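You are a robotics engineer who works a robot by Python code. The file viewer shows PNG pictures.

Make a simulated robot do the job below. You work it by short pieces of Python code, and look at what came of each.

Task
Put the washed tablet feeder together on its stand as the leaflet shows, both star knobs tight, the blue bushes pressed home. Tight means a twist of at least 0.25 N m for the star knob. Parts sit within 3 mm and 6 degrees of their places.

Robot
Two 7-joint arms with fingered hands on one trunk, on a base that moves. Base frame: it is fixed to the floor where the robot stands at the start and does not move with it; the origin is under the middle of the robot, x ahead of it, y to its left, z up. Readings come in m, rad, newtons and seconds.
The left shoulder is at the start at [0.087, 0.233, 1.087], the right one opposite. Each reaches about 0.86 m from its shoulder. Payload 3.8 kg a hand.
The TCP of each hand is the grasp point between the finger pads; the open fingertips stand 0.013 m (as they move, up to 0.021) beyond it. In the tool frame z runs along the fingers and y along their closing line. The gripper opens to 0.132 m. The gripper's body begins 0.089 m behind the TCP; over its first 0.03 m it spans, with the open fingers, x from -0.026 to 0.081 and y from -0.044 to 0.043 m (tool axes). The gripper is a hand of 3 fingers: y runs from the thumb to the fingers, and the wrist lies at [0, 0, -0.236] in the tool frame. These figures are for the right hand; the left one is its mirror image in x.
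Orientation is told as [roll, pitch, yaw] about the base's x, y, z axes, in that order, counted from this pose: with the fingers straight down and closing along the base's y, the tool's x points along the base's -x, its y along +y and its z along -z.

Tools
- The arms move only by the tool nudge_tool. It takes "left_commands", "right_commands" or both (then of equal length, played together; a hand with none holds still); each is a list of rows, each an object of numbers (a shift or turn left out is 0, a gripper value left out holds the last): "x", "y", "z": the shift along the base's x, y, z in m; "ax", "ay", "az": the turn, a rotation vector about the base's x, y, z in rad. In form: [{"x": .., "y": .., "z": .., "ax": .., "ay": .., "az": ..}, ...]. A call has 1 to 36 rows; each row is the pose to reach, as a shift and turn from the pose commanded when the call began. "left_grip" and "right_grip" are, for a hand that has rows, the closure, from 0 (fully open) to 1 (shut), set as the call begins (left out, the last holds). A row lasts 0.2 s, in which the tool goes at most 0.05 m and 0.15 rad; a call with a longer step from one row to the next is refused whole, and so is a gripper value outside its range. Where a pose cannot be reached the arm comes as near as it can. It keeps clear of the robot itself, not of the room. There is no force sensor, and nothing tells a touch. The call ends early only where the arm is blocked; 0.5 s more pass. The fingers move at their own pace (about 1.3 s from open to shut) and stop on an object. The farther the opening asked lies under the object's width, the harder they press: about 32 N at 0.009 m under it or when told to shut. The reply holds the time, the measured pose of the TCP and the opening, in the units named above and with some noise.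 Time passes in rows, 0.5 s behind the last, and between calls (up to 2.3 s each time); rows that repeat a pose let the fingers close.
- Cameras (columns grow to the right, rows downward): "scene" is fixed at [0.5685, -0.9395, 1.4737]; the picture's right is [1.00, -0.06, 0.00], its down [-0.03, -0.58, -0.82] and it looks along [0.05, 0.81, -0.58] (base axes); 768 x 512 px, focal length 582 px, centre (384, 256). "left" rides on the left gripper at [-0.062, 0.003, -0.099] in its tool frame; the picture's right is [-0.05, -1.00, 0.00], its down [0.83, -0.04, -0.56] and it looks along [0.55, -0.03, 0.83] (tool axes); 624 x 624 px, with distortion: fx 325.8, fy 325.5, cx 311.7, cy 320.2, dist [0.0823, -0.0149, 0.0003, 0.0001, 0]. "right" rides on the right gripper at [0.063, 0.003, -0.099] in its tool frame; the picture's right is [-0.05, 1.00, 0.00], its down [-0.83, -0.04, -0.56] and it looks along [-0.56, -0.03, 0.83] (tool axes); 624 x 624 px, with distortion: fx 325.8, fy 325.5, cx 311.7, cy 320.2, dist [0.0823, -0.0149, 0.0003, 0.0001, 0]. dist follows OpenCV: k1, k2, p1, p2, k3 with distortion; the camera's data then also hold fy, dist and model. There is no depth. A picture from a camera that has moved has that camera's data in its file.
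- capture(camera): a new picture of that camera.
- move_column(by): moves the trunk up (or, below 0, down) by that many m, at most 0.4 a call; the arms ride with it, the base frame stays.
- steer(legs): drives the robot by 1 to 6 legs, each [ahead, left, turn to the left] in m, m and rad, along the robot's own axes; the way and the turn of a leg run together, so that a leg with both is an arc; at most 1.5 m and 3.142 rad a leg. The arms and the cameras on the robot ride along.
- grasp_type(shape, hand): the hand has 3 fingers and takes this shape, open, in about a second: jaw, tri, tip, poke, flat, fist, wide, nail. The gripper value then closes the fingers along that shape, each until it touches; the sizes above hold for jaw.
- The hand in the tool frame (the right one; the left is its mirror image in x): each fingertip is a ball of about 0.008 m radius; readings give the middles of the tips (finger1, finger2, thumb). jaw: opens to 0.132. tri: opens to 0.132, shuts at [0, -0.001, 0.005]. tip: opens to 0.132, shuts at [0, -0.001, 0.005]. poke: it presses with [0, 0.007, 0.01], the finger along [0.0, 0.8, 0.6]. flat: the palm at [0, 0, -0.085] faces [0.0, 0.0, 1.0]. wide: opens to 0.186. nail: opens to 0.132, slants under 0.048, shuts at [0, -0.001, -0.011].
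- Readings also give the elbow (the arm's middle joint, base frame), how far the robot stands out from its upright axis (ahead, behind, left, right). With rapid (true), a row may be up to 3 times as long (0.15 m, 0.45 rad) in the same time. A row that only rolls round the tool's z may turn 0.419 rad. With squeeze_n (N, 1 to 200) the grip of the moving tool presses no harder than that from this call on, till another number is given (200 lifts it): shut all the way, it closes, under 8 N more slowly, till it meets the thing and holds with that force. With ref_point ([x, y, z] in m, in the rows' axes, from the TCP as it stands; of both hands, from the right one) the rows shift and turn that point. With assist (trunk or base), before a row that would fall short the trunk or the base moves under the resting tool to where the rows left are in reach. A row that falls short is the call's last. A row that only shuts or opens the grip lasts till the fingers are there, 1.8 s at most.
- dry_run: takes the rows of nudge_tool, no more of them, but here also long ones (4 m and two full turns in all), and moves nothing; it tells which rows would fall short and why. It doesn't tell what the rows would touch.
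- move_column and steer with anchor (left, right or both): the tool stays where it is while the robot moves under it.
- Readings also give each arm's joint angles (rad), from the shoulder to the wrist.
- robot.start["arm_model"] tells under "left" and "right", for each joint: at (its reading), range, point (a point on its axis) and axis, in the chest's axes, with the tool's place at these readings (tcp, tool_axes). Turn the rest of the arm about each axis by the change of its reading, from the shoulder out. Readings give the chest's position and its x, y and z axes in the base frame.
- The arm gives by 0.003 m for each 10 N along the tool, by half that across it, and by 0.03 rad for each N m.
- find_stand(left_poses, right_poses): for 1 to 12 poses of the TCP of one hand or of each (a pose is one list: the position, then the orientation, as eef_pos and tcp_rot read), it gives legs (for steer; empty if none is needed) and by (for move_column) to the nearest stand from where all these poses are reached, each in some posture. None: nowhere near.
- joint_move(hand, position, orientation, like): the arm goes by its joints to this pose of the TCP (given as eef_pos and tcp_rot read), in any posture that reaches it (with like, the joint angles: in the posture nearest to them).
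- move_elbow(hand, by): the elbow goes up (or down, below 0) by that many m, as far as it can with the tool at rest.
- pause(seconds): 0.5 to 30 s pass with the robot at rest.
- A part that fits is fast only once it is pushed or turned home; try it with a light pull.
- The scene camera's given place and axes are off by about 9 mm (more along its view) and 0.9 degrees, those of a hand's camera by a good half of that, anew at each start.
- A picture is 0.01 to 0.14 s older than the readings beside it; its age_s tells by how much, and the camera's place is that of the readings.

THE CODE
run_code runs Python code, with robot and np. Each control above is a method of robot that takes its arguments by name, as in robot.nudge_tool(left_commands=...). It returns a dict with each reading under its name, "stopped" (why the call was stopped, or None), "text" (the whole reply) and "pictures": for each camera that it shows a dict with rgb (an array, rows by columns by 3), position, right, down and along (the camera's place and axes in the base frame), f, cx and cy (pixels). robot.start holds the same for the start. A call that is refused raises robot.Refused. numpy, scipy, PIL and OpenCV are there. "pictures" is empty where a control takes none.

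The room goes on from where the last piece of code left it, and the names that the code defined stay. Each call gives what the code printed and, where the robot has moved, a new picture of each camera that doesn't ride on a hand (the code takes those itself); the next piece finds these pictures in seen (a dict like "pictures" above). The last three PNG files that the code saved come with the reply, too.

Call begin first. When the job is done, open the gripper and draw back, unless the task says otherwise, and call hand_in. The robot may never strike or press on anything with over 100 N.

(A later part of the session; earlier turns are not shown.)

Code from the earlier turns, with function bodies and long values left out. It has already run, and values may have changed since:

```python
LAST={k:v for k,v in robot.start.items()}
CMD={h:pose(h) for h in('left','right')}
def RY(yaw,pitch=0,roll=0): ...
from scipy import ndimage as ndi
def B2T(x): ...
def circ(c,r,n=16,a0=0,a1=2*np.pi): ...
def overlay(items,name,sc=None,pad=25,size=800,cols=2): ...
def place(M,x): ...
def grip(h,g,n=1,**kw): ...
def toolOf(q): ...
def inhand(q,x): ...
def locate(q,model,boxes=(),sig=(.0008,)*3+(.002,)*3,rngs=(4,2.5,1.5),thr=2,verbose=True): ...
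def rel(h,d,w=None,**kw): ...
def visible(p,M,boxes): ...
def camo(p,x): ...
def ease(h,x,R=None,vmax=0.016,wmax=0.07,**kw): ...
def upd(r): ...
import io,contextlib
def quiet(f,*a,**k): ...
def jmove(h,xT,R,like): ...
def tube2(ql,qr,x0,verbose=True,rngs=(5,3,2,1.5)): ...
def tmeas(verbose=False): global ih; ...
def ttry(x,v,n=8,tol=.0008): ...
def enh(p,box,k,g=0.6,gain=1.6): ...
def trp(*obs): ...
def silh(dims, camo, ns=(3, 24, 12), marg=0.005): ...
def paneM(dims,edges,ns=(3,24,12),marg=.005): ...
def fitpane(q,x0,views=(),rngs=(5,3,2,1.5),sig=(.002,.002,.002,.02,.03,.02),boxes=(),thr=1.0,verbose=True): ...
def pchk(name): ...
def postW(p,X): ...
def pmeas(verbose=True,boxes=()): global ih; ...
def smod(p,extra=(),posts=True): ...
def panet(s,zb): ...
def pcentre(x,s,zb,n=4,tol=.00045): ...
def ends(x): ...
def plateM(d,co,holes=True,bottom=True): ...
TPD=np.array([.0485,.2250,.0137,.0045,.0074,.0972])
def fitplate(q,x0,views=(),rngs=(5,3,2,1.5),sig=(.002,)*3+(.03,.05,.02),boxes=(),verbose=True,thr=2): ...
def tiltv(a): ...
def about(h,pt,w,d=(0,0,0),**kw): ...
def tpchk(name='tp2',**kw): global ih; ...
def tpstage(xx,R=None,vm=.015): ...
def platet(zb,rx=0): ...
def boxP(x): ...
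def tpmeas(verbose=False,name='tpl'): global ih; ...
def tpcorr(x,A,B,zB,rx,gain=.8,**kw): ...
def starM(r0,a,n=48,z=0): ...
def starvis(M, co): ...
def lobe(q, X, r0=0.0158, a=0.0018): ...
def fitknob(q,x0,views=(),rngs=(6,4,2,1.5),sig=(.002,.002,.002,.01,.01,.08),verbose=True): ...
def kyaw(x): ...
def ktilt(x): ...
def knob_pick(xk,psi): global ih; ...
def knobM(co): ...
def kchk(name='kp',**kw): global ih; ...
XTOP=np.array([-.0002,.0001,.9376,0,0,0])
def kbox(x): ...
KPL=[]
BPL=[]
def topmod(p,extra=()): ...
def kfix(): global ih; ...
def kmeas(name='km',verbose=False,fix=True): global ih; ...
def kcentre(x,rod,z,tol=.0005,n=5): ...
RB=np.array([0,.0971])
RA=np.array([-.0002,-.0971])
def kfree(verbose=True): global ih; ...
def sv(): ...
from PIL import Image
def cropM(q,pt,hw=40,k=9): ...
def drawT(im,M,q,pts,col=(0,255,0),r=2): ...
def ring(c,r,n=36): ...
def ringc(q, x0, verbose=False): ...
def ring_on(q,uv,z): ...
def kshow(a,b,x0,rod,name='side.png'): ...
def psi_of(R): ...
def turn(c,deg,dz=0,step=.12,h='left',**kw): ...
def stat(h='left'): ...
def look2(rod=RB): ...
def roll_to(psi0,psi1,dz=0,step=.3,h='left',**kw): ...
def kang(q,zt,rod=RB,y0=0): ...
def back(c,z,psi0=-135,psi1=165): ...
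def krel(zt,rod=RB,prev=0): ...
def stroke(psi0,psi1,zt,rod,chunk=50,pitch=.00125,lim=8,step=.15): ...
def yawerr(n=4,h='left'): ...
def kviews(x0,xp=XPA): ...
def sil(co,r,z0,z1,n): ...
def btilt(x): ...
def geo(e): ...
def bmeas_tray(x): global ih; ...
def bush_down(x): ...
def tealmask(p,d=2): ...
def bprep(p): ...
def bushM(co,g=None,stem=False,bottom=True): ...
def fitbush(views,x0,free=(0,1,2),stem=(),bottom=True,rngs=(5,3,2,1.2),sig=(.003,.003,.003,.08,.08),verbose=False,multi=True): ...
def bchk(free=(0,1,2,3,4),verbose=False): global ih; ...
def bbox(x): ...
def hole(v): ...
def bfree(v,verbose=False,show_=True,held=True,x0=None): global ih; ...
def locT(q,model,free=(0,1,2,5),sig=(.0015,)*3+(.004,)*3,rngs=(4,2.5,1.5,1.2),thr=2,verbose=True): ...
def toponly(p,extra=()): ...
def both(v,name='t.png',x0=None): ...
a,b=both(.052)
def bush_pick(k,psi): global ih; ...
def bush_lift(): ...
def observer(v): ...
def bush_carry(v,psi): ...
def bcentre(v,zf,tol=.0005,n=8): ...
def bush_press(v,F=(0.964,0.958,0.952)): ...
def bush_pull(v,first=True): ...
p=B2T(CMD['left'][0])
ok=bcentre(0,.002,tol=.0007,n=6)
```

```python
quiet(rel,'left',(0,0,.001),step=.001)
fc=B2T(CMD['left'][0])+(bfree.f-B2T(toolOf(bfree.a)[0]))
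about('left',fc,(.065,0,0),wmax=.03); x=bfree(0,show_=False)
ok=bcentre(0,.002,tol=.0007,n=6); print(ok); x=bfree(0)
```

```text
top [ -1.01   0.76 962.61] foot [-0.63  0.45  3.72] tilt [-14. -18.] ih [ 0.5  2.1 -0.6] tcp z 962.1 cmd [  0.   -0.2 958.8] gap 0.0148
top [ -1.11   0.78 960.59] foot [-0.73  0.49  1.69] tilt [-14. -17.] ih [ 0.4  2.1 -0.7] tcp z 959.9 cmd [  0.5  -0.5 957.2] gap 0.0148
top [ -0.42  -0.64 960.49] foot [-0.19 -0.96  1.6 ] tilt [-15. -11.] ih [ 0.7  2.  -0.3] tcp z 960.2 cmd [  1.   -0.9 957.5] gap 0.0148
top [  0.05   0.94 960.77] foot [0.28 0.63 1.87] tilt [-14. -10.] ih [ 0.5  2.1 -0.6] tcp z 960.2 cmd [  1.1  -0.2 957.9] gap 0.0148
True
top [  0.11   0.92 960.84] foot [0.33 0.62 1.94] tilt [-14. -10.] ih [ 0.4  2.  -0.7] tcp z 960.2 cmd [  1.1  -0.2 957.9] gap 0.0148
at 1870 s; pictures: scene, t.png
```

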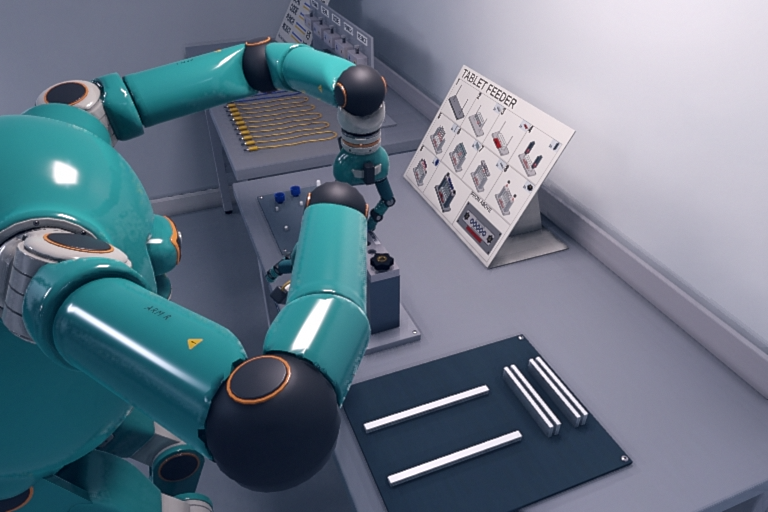

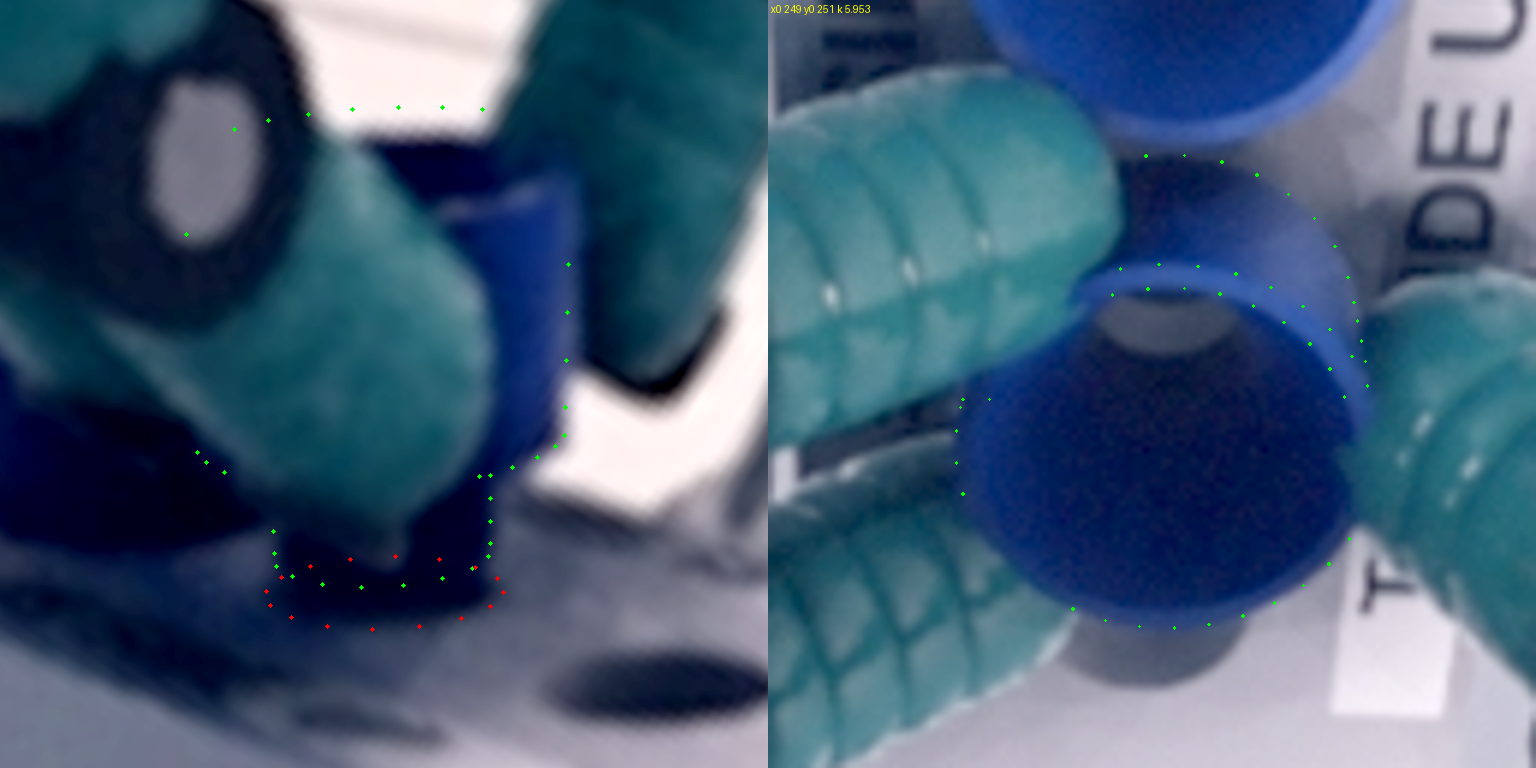

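```python
def bush_in(v,d=(0,0)):
    h=bfree.f[2]-XTOP[2]
    quiet(rel,'left',(d[0],d[1],-h-.0008),step=.001); x=bfree(v,show_=False)
    if bfree.f[2]-XTOP[2]<.0005 and np.linalg.norm(btilt(x))<.14 and bfree.f[2]-XTOP[2]>-.0022:
        quiet(rel,'left',(0,0,-.002),step=.001)
    x=bfree(v); stat(); return x
x=bush_in(0,(-.0002,-.0003))
```

```text
top [ -0.19   0.5  958.66] foot [ 0.14  0.43 -0.24] tilt [ -3. -16.] ih [ 0.   2.1 -1.2] tcp z 957.4 cmd [  0.9  -0.5 955.1] gap 0.0148
top [ -0.26   1.05 958.58] foot [-0.62  1.34 -0.31] tilt [14. 17.] ih [-0.4  2.3 -2.1] tcp z 956.4 cmd [  0.9  -0.5 953.1] gap 0.0148
cmd [  0.9  -0.5 953.1] psi -270.0 err [0.6 0.7 1.7] [ 3. -5. -2.] gap 0.0148 roll [4.363, -1.571]
at 1872 s; pictures: scene, t.png
```

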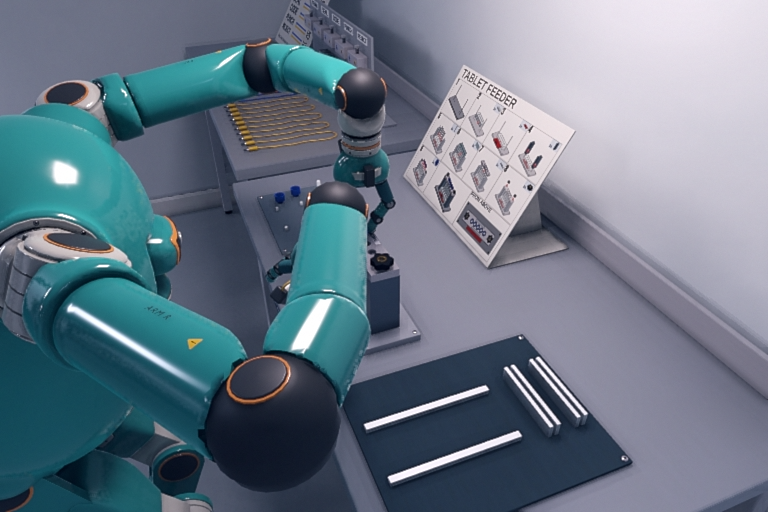

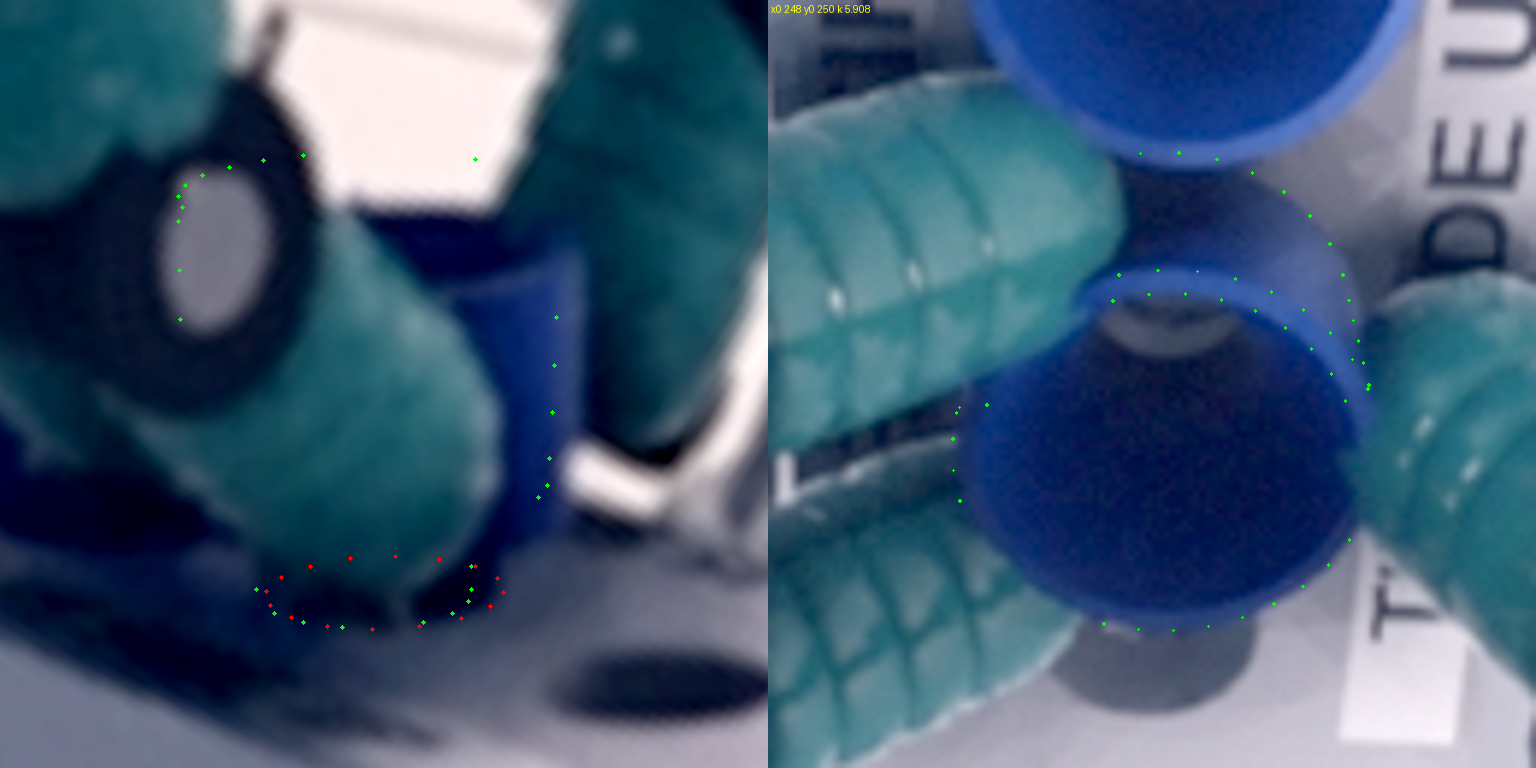

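```python
quiet(rel,'left',(0,0,-.001),step=.001); stat()
grip('left',.78,n=3); upd(robot.pause(seconds=.5))
x=bfree(0,held=False,x0=np.r_[hole(0),.9527,0,0,0])
```

```text
cmd [  0.9  -0.5 952.1] psi -270.0 err [1.3 0.8 1.4] [ 3. -3. -2.] gap 0.0148 roll [4.363, -1.571]
top [  0.58   1.14 952.25] foot [ 0.08  0.48 -6.63] tilt [-31.  23.] ih [-0.4  2.3 -2.1] tcp z 955.3 cmd [  0.9  -0.5 952.1] gap 0.0297
at 1875 s; pictures: scene, t.png
```

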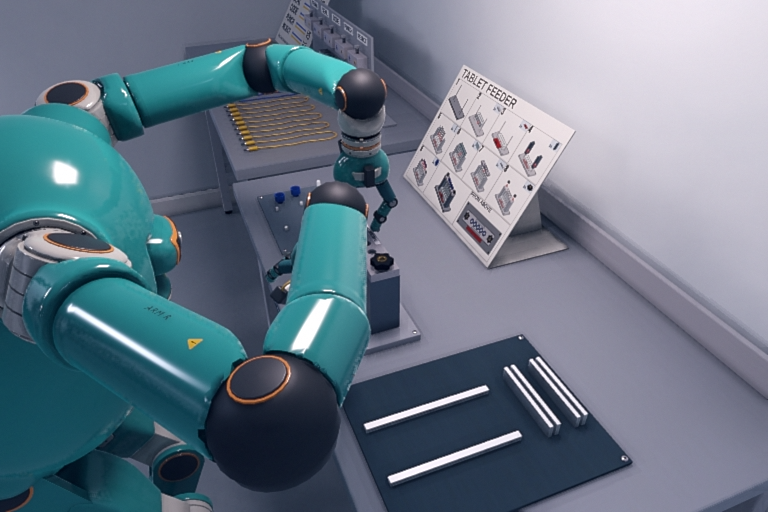

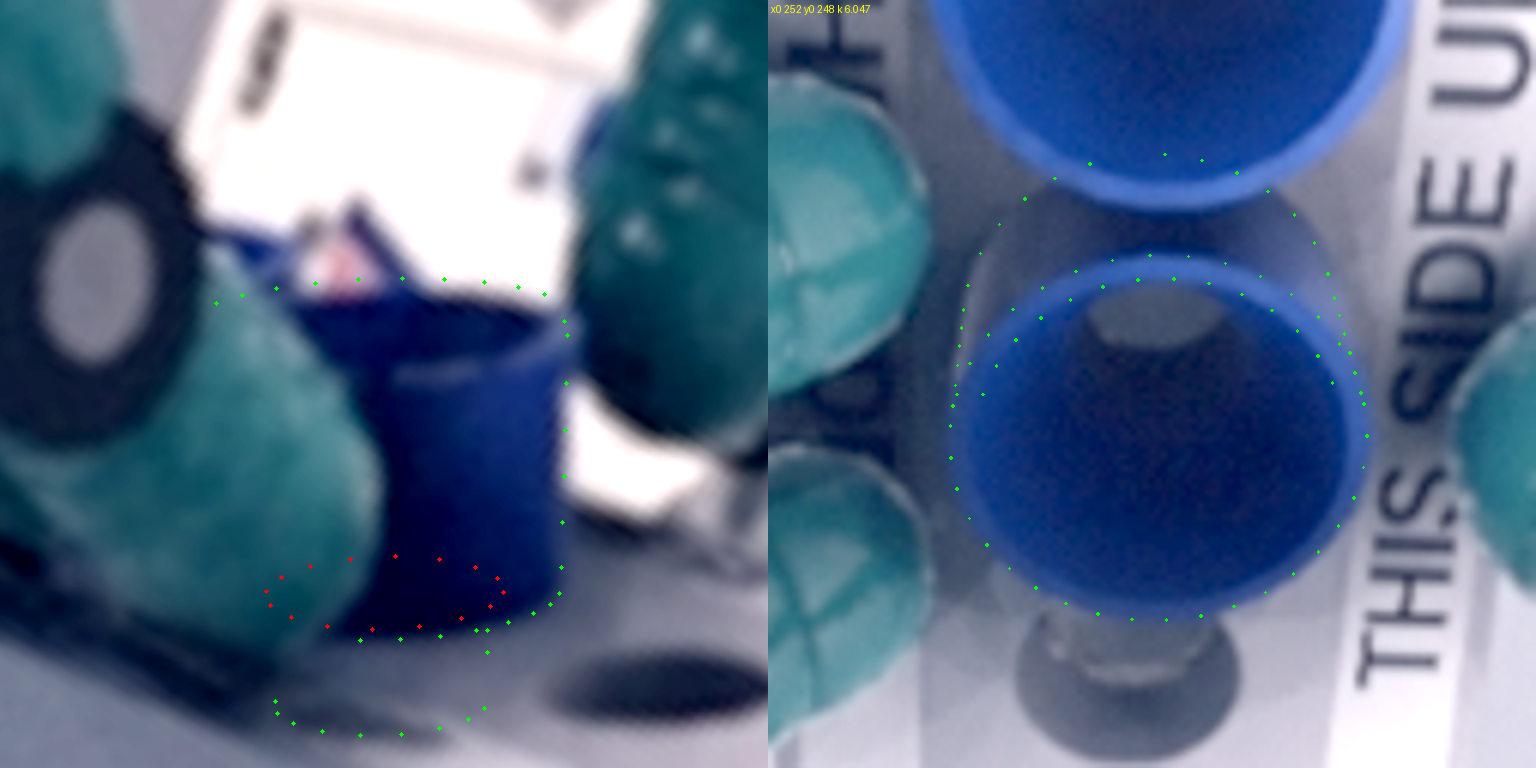

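```python
p=B2T(CMD['left'][0]); quiet(ease,'left',(p[0],p[1],.975),vmax=.008)
bush_pull(0)
```

```text
tcp [  2.2   2.1 961.5] cmd [  1.8   0.1 958. ] dz 3.5 tips centre off [-1.3  2. ] tips [[-12.7, 24.2, 5.9], [12.5, 24.0, 4.7], [-0.6, -24.8, 4.3]]
tcp [  3.2  -0.2 953.8] cmd [  2.3  -1.3 950.5] dz 3.2 tips centre off [-0.3 -0.3] tips [[-12.7, 24.2, 5.9], [12.5, 24.0, 4.7], [-0.6, -24.8, 4.3]]
tcp [  3.1  -0.3 953.2] cmd [  2.2  -1.1 949.6] dz 3.6 tips centre off [-0.4 -0.4] tips [[-12.7, 24.2, 5.9], [12.5, 24.0, 4.7], [-0.6, -24.8, 4.3]]
tcp [  3.3   0.2 953.6] cmd [  2.2  -1.1 949.6] dz 4.0 tips centre off [-0.2  0.2] tips [[-12.8, 14.3, 4.9], [12.2, 13.2, 5.7], [-0.3, -14.1, 4.1]]
0.0125
tcp [  3.    0.5 955.4] cmd [  2.2  -1.1 952.6] dz 2.8 tips centre off [-0.5  0.4] tips [[-12.8, 14.3, 4.9], [11.9, 14.1, 6.2], [-0.7, -14.7, 5.2]]
0.0109
tcp [  3.    0.4 955.7] cmd [  2.2  -1.1 952.6] dz 3.1 tips centre off [-0.5  0.3] tips [[-12.5, 24.4, 5.3], [12.4, 23.5, 6.7], [0.0, -26.1, 4.8]]
hand rose 1.9 sprang on release 0.3
at 1887 s; pictures: scene, t.png, cmp.png
```

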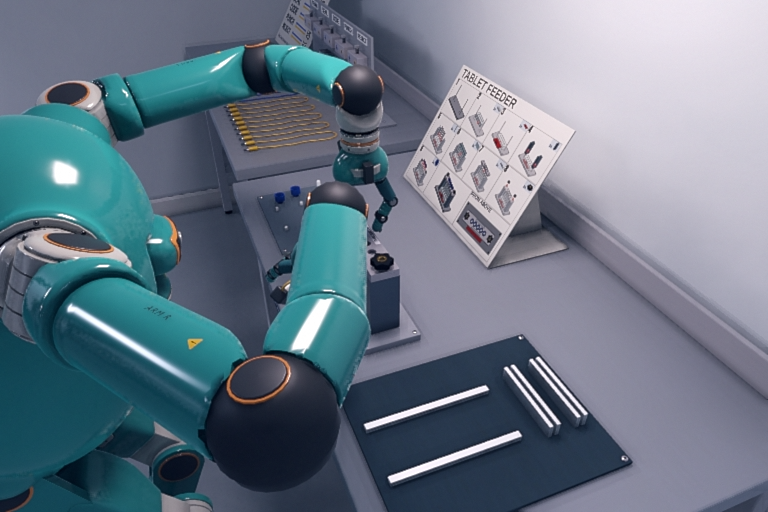

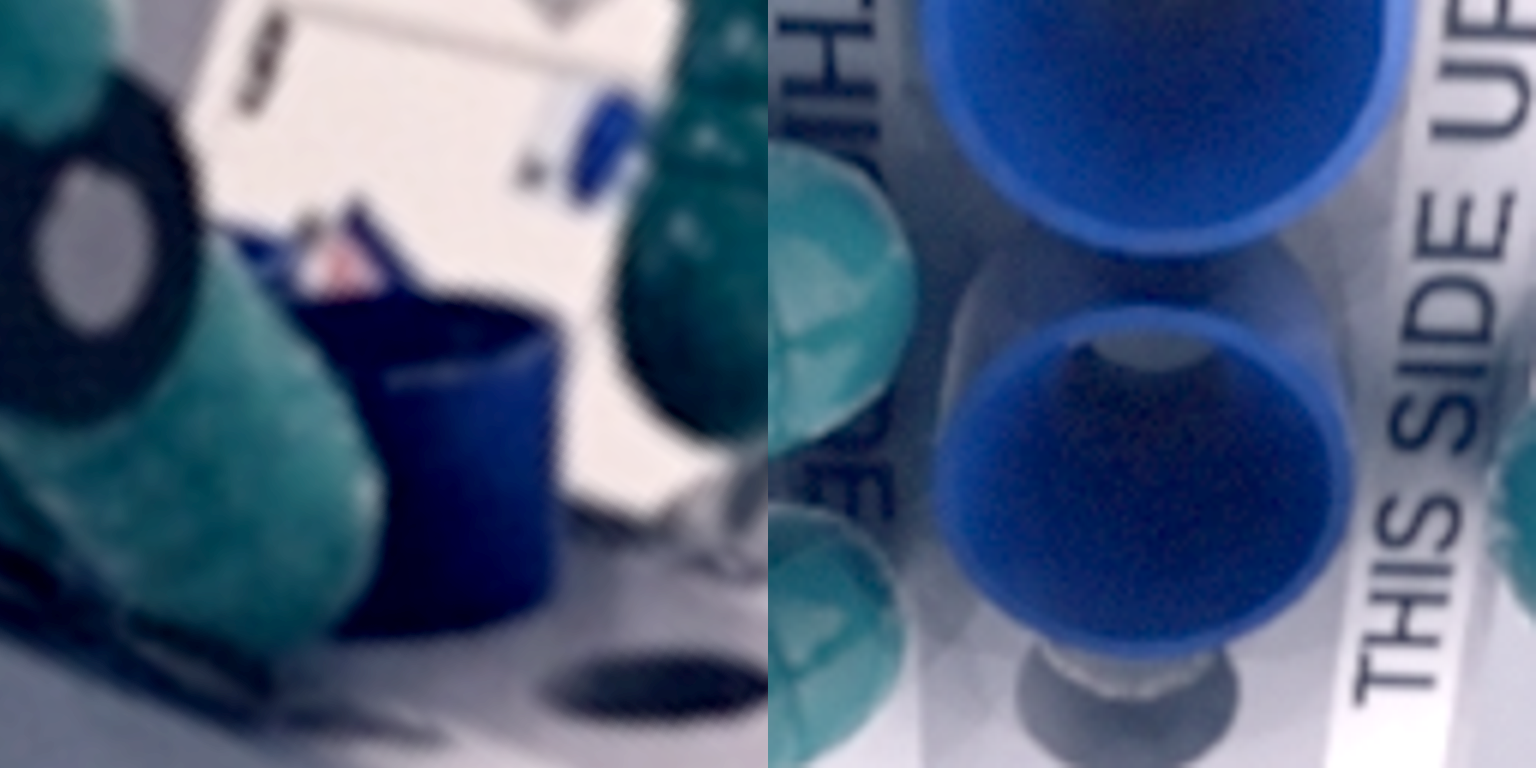

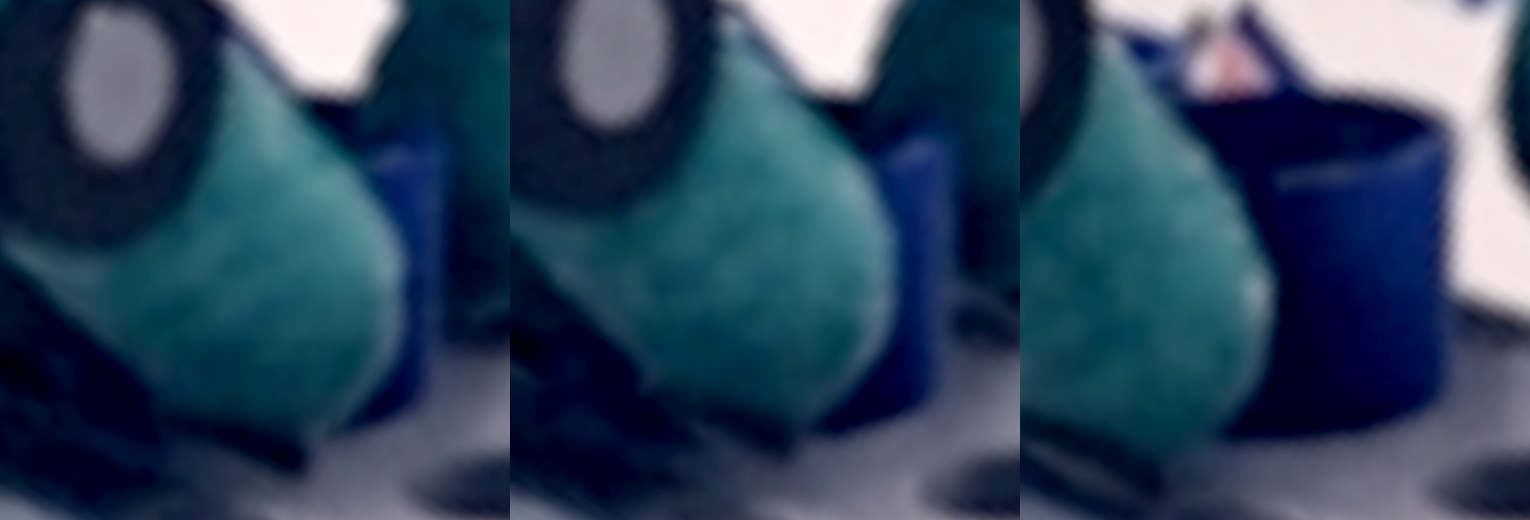

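```python
def bush_pull2(v,g=.94,sq=11,up=.003):
    a,b=both(v)
    for k in range(3):
        e=np.r_[hole(v)+[-.0008,0]-both.c[:2],.9530-both.t[2]]
        if np.linalg.norm(e[:2])<.001 and abs(e[2])<.0006: break
        quiet(rel,'left',e*[.7,.7,.85],step=.003); a,b=both(v)
    stat()
    grip('left',g,n=4,squeeze_n=sq); a,b=both(v,'t0.png'); I0=both.im; t0=both.t; stat()
    quiet(rel,'left',(0,0,up),step=.001); a,b=both(v,'t1.png'); I1=both.im; t1=both.t; stat()
    grip('left',.76,n=3); a,b=both(v,'t2.png'); I2=both.im; t2=both.t; stat()
    print('hand rose',round((t1[2]-t0[2])*1000,1),'sprang on release',round((t2[2]-t1[2])*1000,1))
    Image.open('t0.png').save('t0.png'); Image.open('t1.png').save('t1.png')
    Image.fromarray(np.hstack([I0[200:720,130:640],I1[200:720,130:640],I2[200:720,130:640]])).save('cmp.png')
bush_pull2(0)
```

```text
tcp [  3.    0.4 955.7] cmd [  2.2  -1.1 952.6] dz 3.1 tips centre off [-0.5  0.3] tips [[-12.5, 24.4, 5.3], [12.4, 23.5, 6.7], [0.0, -26.1, 4.8]]
tcp [  2.5  -0.5 953.9] cmd [  2.   -1.3 950.3] dz 3.6 tips centre off [-1.  -0.5] tips [[-12.5, 24.4, 5.3], [11.8, 24.2, 4.7], [0.0, -26.1, 4.8]]
tcp [  2.1  -0.4 953.3] cmd [  2.1  -1.  949.6] dz 3.7 tips centre off [-1.4 -0.5] tips [[-12.5, 24.4, 5.3], [12.0, 23.6, 5.4], [-0.7, -24.8, 4.3]]
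cmd [  2.1  -1.  949.6] psi -270.0 err [ 0.7 -0.9  2.2] [ 4. -0. -2.] gap 0.0333 roll [4.363, -1.571]
tcp [  3.7  -0.6 953.2] cmd [  2.1  -1.  949.6] dz 3.6 tips centre off [ 0.2 -0.7] tips [[-11.9, 13.2, 4.8], [12.4, 5.9, 3.9], [-0.2, -10.6, 1.2]]
cmd [  2.1  -1.  949.6] psi -270.0 err [ 0.8 -1.9  1.9] [ 5. -5. -2.] gap 0.0098 roll [4.363, -1.571]
tcp [  2.7  -0.8 954.6] cmd [  2.1  -1.  952.6] dz 2.1 tips centre off [-0.8 -0.8] tips [[-11.9, 12.8, 6.5], [12.0, 8.2, 4.0], [-0.7, -12.4, 4.9]]
cmd [  2.1  -1.  952.6] psi -270.0 err [ 0.  -1.2  1.8] [ 5. -3. -4.] gap 0.0061 roll [4.363, -1.571]
tcp [  2.4  -0.4 955. ] cmd [  2.1  -1.  952.6] dz 2.5 tips centre off [-1.1 -0.5] tips [[-11.4, 23.7, 5.0], [12.6, 24.1, 4.3], [0.1, -25.2, 3.9]]
cmd [  2.1  -1.  952.6] psi -270.0 err [-0.4 -0.5  0.6] [ 5. -3. -4.] gap 0.0318 roll [4.363, -1.571]
hand rose 1.4 sprang on release 0.4
at 1896 s; pictures: scene, t0.png, t1.png, cmp.png
```

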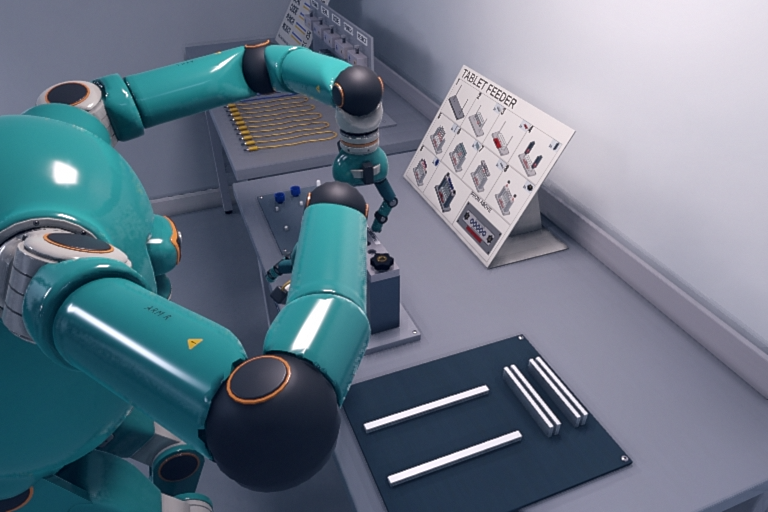

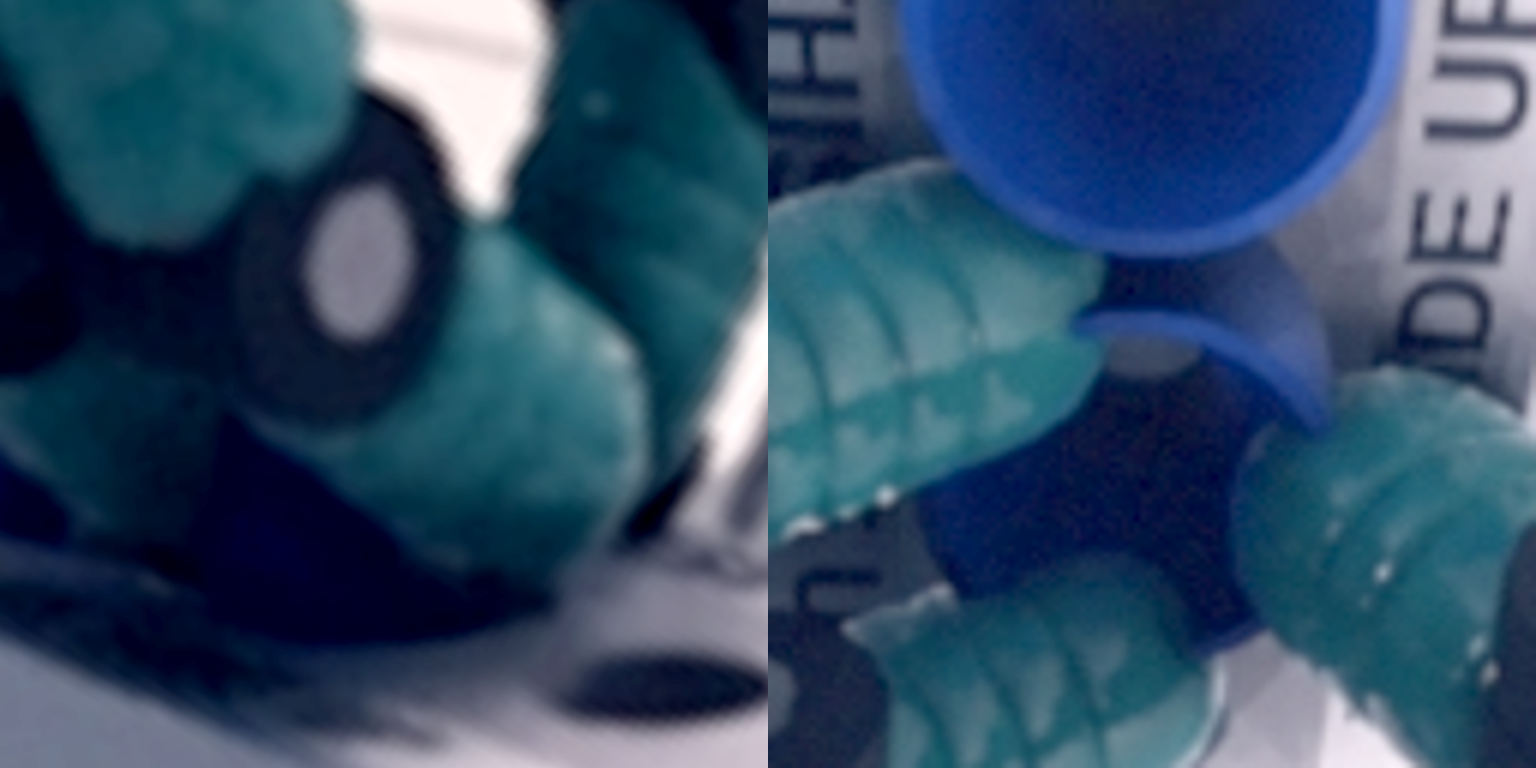

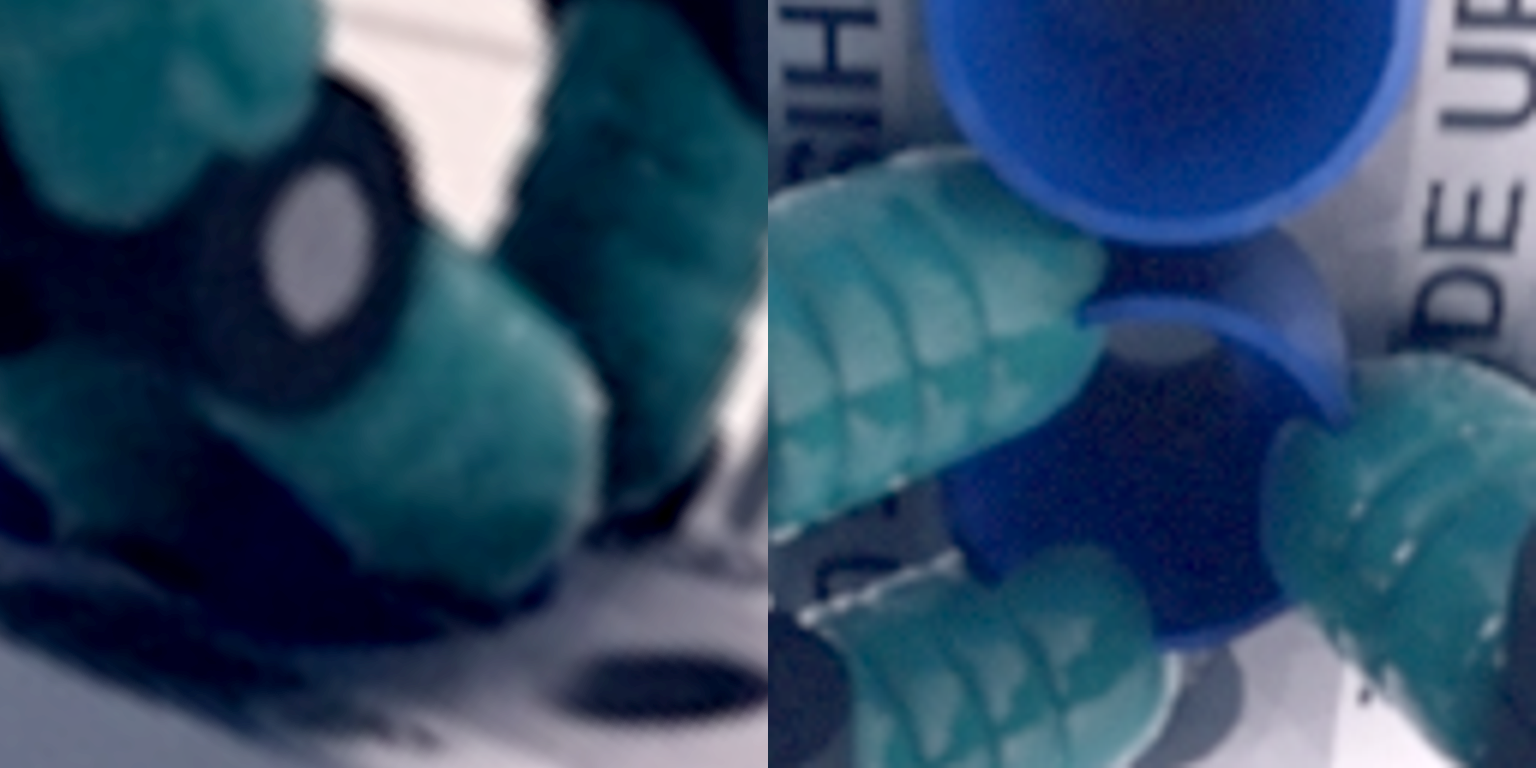

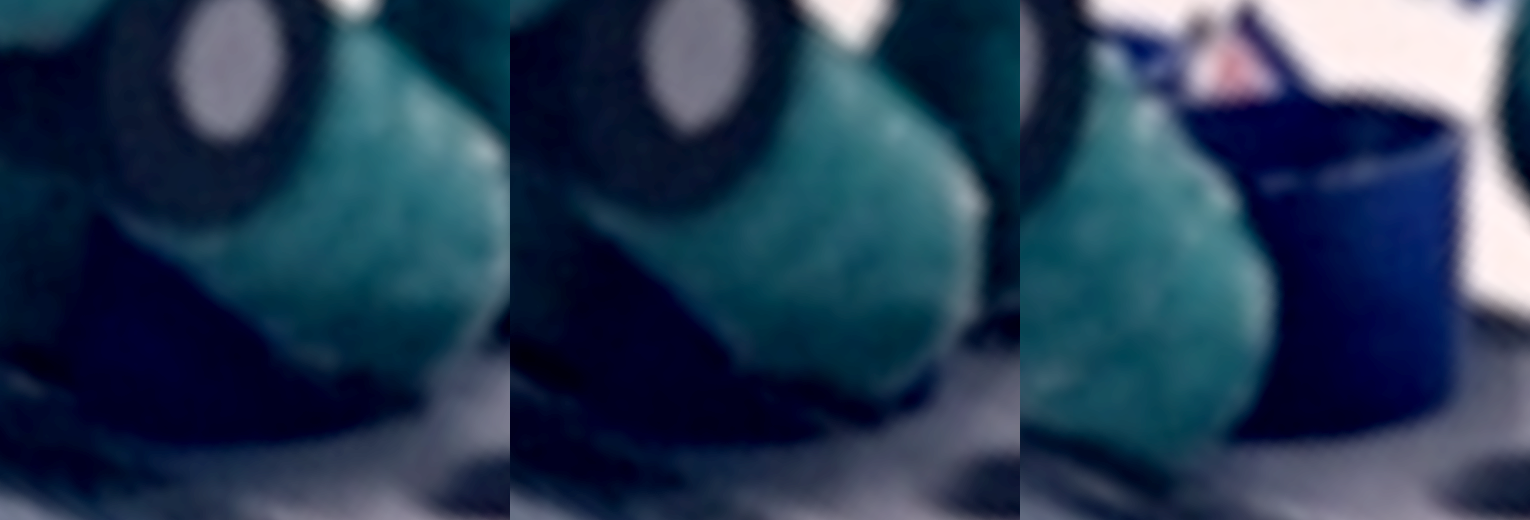

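```python
def bedge(im):
    g=im.astype(float).mean(2); g=ndi.gaussian_filter(g,3)
    r=g[560:590,520:600].mean(0); d=np.gradient(r); i=d.argmax(); w=np.clip(d[max(0,i-12):i+13],0,None); xr=520+max(0,i-12)+(w*np.arange(len(w))).sum()/w.sum()
    c=g[605:675,380:450].mean(1); d=np.gradient(c); i=d.argmax(); w=np.clip(d[max(0,i-12):i+13],0,None); yb=605+max(0,i-12)+(w*np.arange(len(w))).sum()/w.sum()
    return round(xr,1),round(yb,1)
def bush_press(v,F=(0.962,0.959,0.956,0.953,0.950)):
    p=B2T(CMD['left'][0]); quiet(ease,'left',(p[0],p[1],.975),vmax=.008)
    quiet(ease,'left',np.r_[hole(v)+[-.0015,-.0030],.975],RY(0),wmax=.14,grip=1,squeeze_n=200)
    with contextlib.redirect_stdout(io.StringIO()): a,b=both(v)
    I0=both.im; print('before',bedge(I0))
    e=hole(v)-both.c[:2]; quiet(rel,'left',np.r_[e*.8,0]+[0,0,-.008],step=.003); a,b=both(v); z0=both.t[2]-B2T(CMD['left'][0])[2]
    e=hole(v)-both.c[:2]
    if np.linalg.norm(e)>.0012: quiet(rel,'left',np.r_[e*.7,0],step=.003); a,b=both(v)
    for z in F:
        quiet(rel,'left',(0,0,z-B2T(CMD['left'][0])[2]),step=.0012)
        with contextlib.redirect_stdout(io.StringIO()): a,b=both(v)
        f=(both.t[2]-B2T(CMD['left'][0])[2]-z0)/.0003; print('force ~',round(f,1),'tcp',np.round(both.t*1000,1),'edges',bedge(both.im))
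        if f>36: break
    I1=both.im
    quiet(ease,'left',B2T(CMD['left'][0])*[1,1,0]+[0,0,.976],vmax=.006)
    with contextlib.redirect_stdout(io.StringIO()): a,b=both(v)
    I2=both.im; print('after',bedge(I2))
    Image.fromarray(np.hstack([I0[200:720,130:640],I1[200:720,130:640],I2[200:720,130:640]])).save('cmp.png')
import io,contextlib
bush_press(0)
```

```text
before (np.float64(566.3), np.float64(644.5))
tcp [  0.4  -3.1 968.8] cmd [ -2.1  -3.3 967. ] dz 1.8 tips centre off [0.6 0.5] tips [[-12.5, 1.9, 2.8], [11.7, -1.6, 3.5], [-0.3, 2.2, 1.3]]
force ~ 4.0 tcp [ -0.2  -2.9 965. ] edges (np.float64(567.1), np.float64(645.0))
force ~ 13.8 tcp [ -0.6  -3.4 965. ] edges (np.float64(556.0), np.float64(642.6))
force ~ 20.7 tcp [ -0.7  -2.9 964. ] edges (np.float64(555.8), np.float64(640.7))
force ~ 28.1 tcp [ -0.6  -2.3 963.2] edges (np.float64(555.7), np.float64(641.7))
force ~ 33.1 tcp [ -0.7  -1.5 961.7] edges (np.float64(555.9), np.float64(642.7))
after (np.float64(555.1), np.float64(641.0))
at 1932 s; pictures: scene, t.png, cmp.png
```

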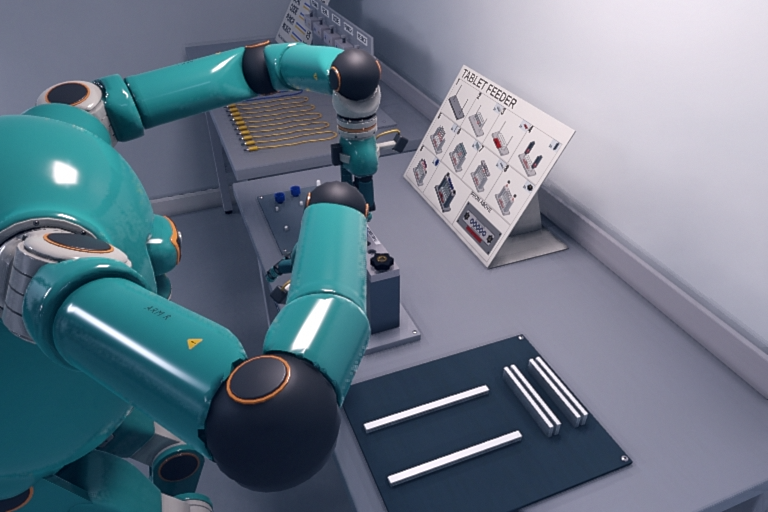

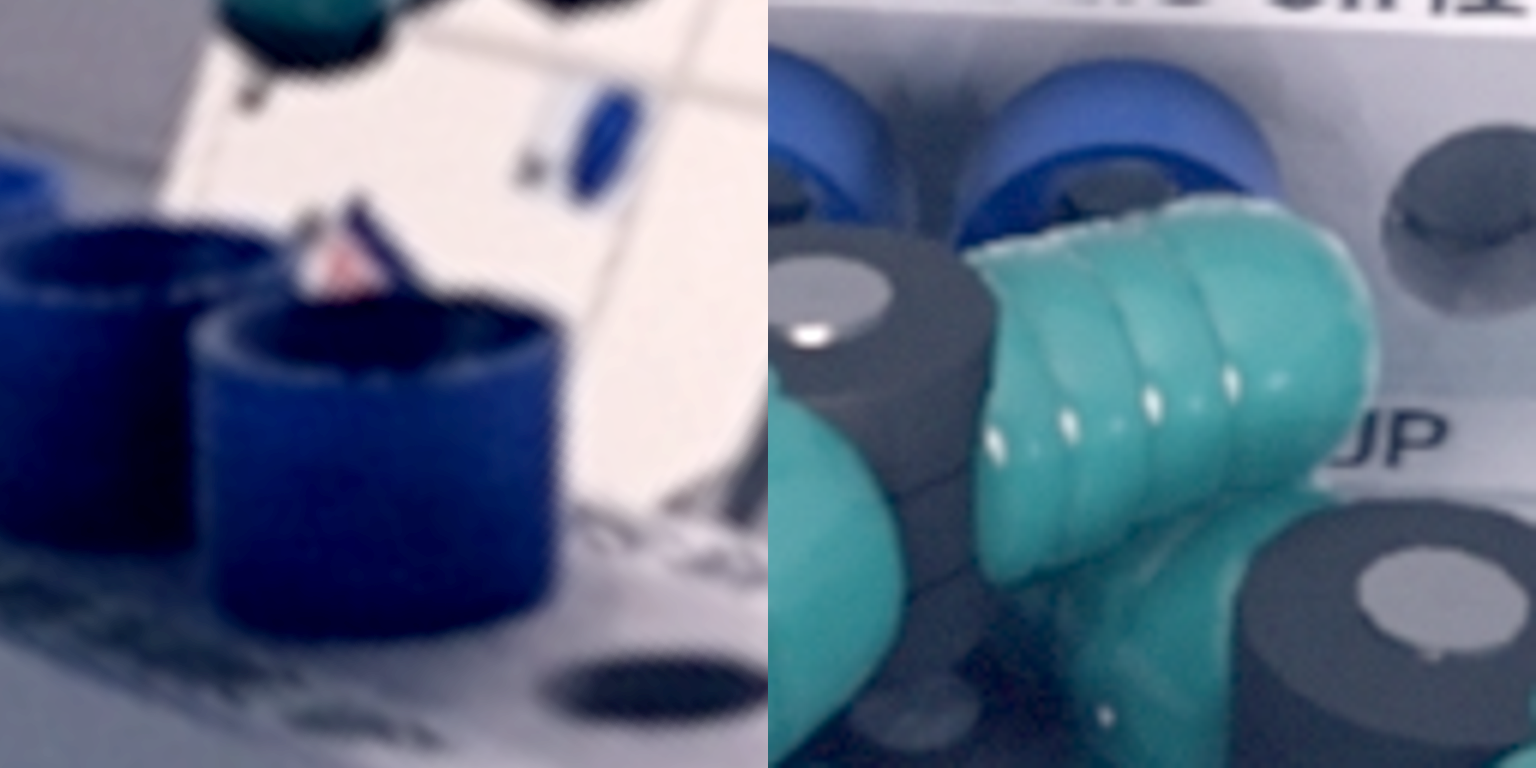

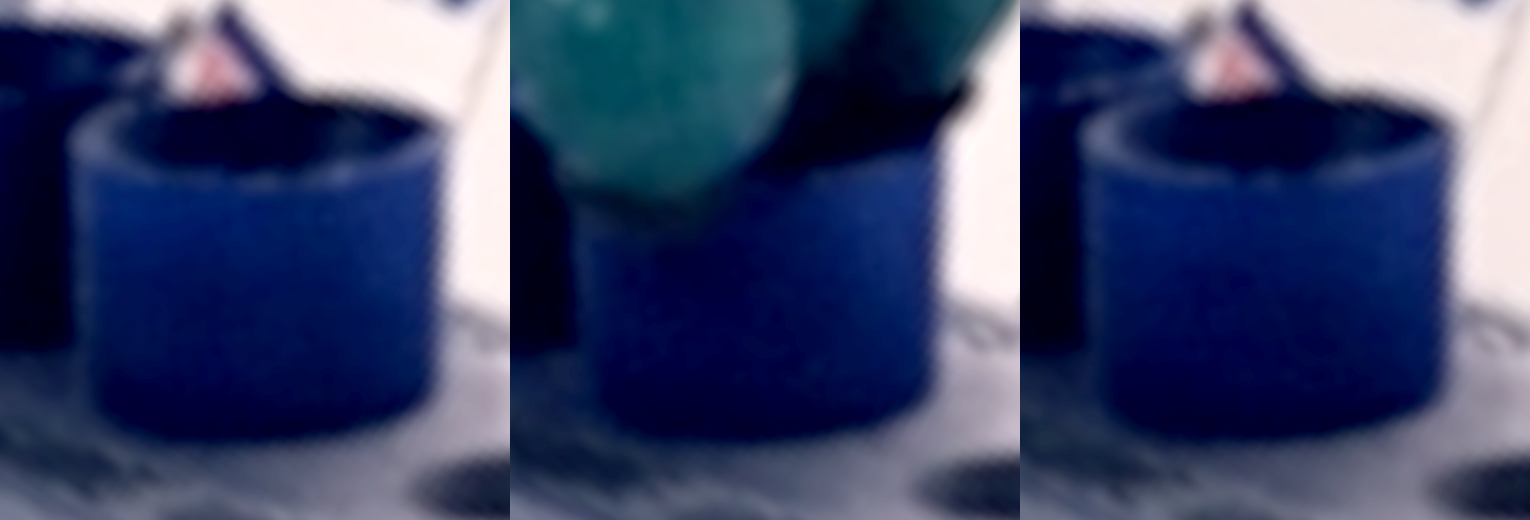

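```python
BPL.append(bbox(np.r_[hole(0),.9525,0,0,0]))
p=B2T(CMD['left'][0]); quiet(ease,'left',(p[0],p[1],.99),vmax=.012,grip=.74); observer(-.026)
x=bush_pick(3,60)
```

```text
bush [-61.5 398.3 827.5] ih [ 1.4  2.8 17.5]
bush [-61.2 398.4 827.5] ih [-1.1  2.3  9.9]
bush [-61.6 398.3 827.5] ih [-0.1  3.1  1.4]
bush [-61.2 397.8 827.5] ih [-0.   3.1 -0.9]
at 1946 s; pictures: scene, leftv.png
```

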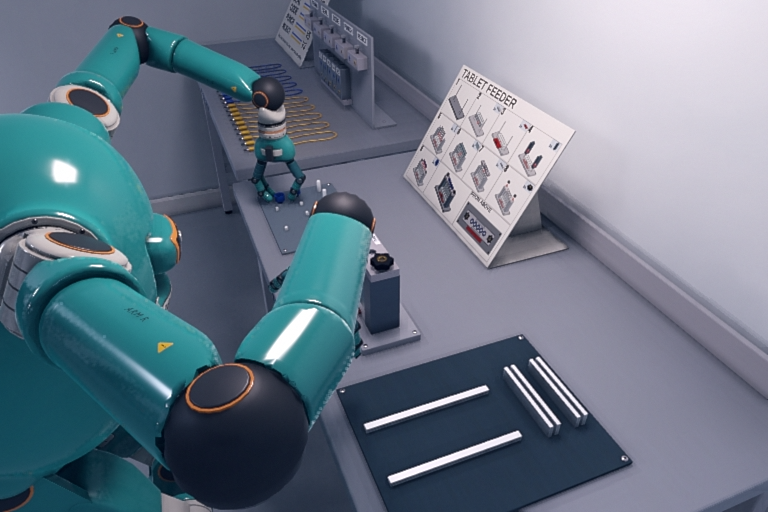

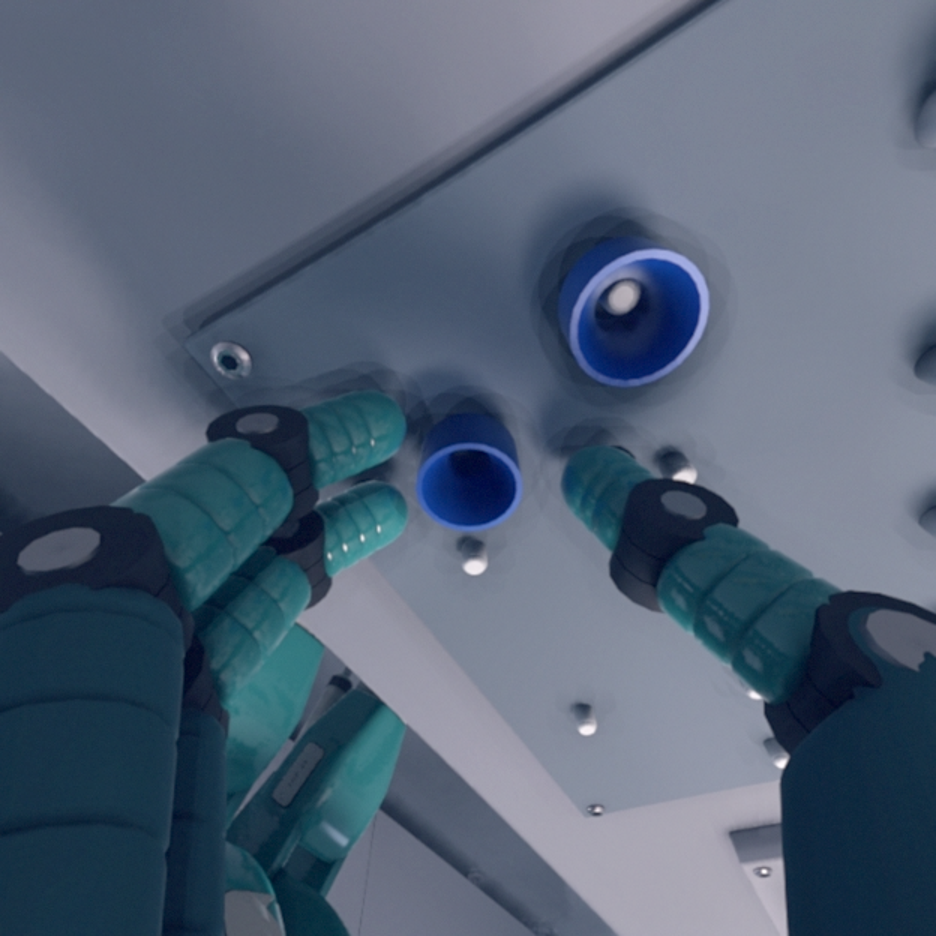

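```python
DONE=[.052,.026,0]
def toponly(p,extra=()):
    ex=list(extra)+KPL+BPL; M=plateM(TPD+[0,0,0,0,.0001,0],camo(p,XTOP)); M=M[~((np.abs(np.abs(M[:,1])-.0972)<.006)&(np.abs(M[:,0])<.006))]
    R=np.vstack([place(circ((0,0,0),.0075,12),np.r_[r,.9545,0,0,0]) for r in (RA,RB)])
    Bm=np.vstack([place(np.vstack([circ((0,0,0),.01125,16),circ((0,0,0),.0100,12)]),np.r_[hole(v),.9518,0,0,0]) for v in DONE])
    return np.vstack([visible(p,place(M,XTOP),ex),visible(p,R,list(extra)+BPL),visible(p,Bm,list(extra)) if len(extra) else Bm])
def bush_lift():
    grip('left',.91,n=4,squeeze_n=9); print(LAST['left_fingertips'])
    x=bchk()
    quiet(rel,'left',(0,0,.005),step=.002); x=bchk()
    quiet(ease,'left',B2T(CMD['left'][0])+[0,0,.025],vmax=.008); x=bchk(); overlay(fitbush.ov,'ov',pad=25); return x
x=bush_lift(); x=bush_carry(-.026,60)
a=locT(bfree.a,lambda p: toponly(p,[bbox(x)])); overlay([(a,locate.M)],'ov',pad=5,size=1000)
```

```text
[[-0.0116, 0.015, 0.0042], [0.0121, 0.0135, 0.0054], [0.0003, -0.0173, 0.0045]]
pos [-62.6 393.8 821.8] tilt [ -11. -104.] ih [4.1 2.3 4.8] gap 0.0158 n 57
Traceback (most recent call last):
  File "code281", line 12, in <module>
    x=bush_lift(); x=bush_carry(-.026,60)
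  File "code281", line 9, in bush_lift
    x=bchk()
  File "code252", line 6, in bchk
    assert LAST['left_finger_gap']>.0145 and n>25 and np.linalg.norm(ih[0]-[0,.003,0])<.005,'bush moved'
           ^^^^^^^^^^^^^^^^^^^^^^^^^^^^^^^^^^^^^^^^^^^^^^^^^^^^^^^^^^^^^^^^^^^^^^^^^^^^^^^^
AssertionError: bush moved
at 1948 s; pictures: scene
```

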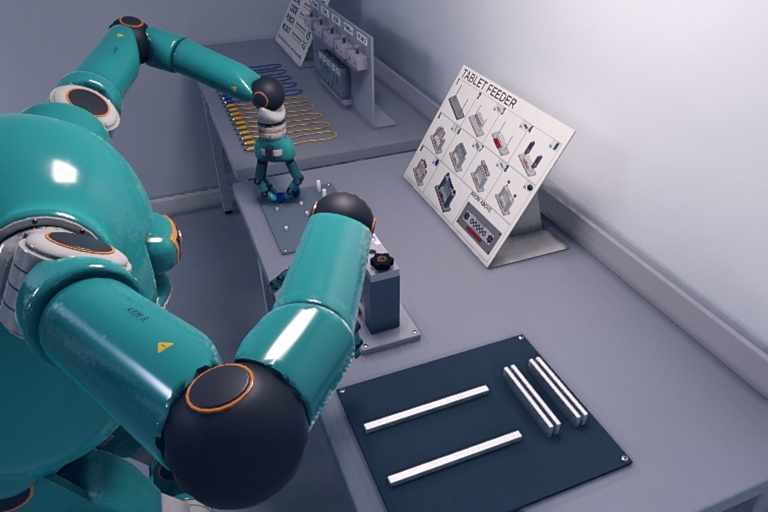

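```python
o1=fitbush.ov; q=bchk.q
x=fitbush([q],np.r_[-.0612,.3978,.8275,0,0,0],(0,1,3,4),verbose=True); print(np.round(x[:3]*1000,1),np.round(btilt(x)*1000),np.round(inhand(q,x)[0]*1000,1))
overlay(o1+fitbush.ov,'ov',pad=25)
```

```text
score 29.7 of 76
[-60.1 397.2 827.5] [ 89. -10.] [-0.   1.8 -0.8]
at 1948 s; pictures: ov.png
```

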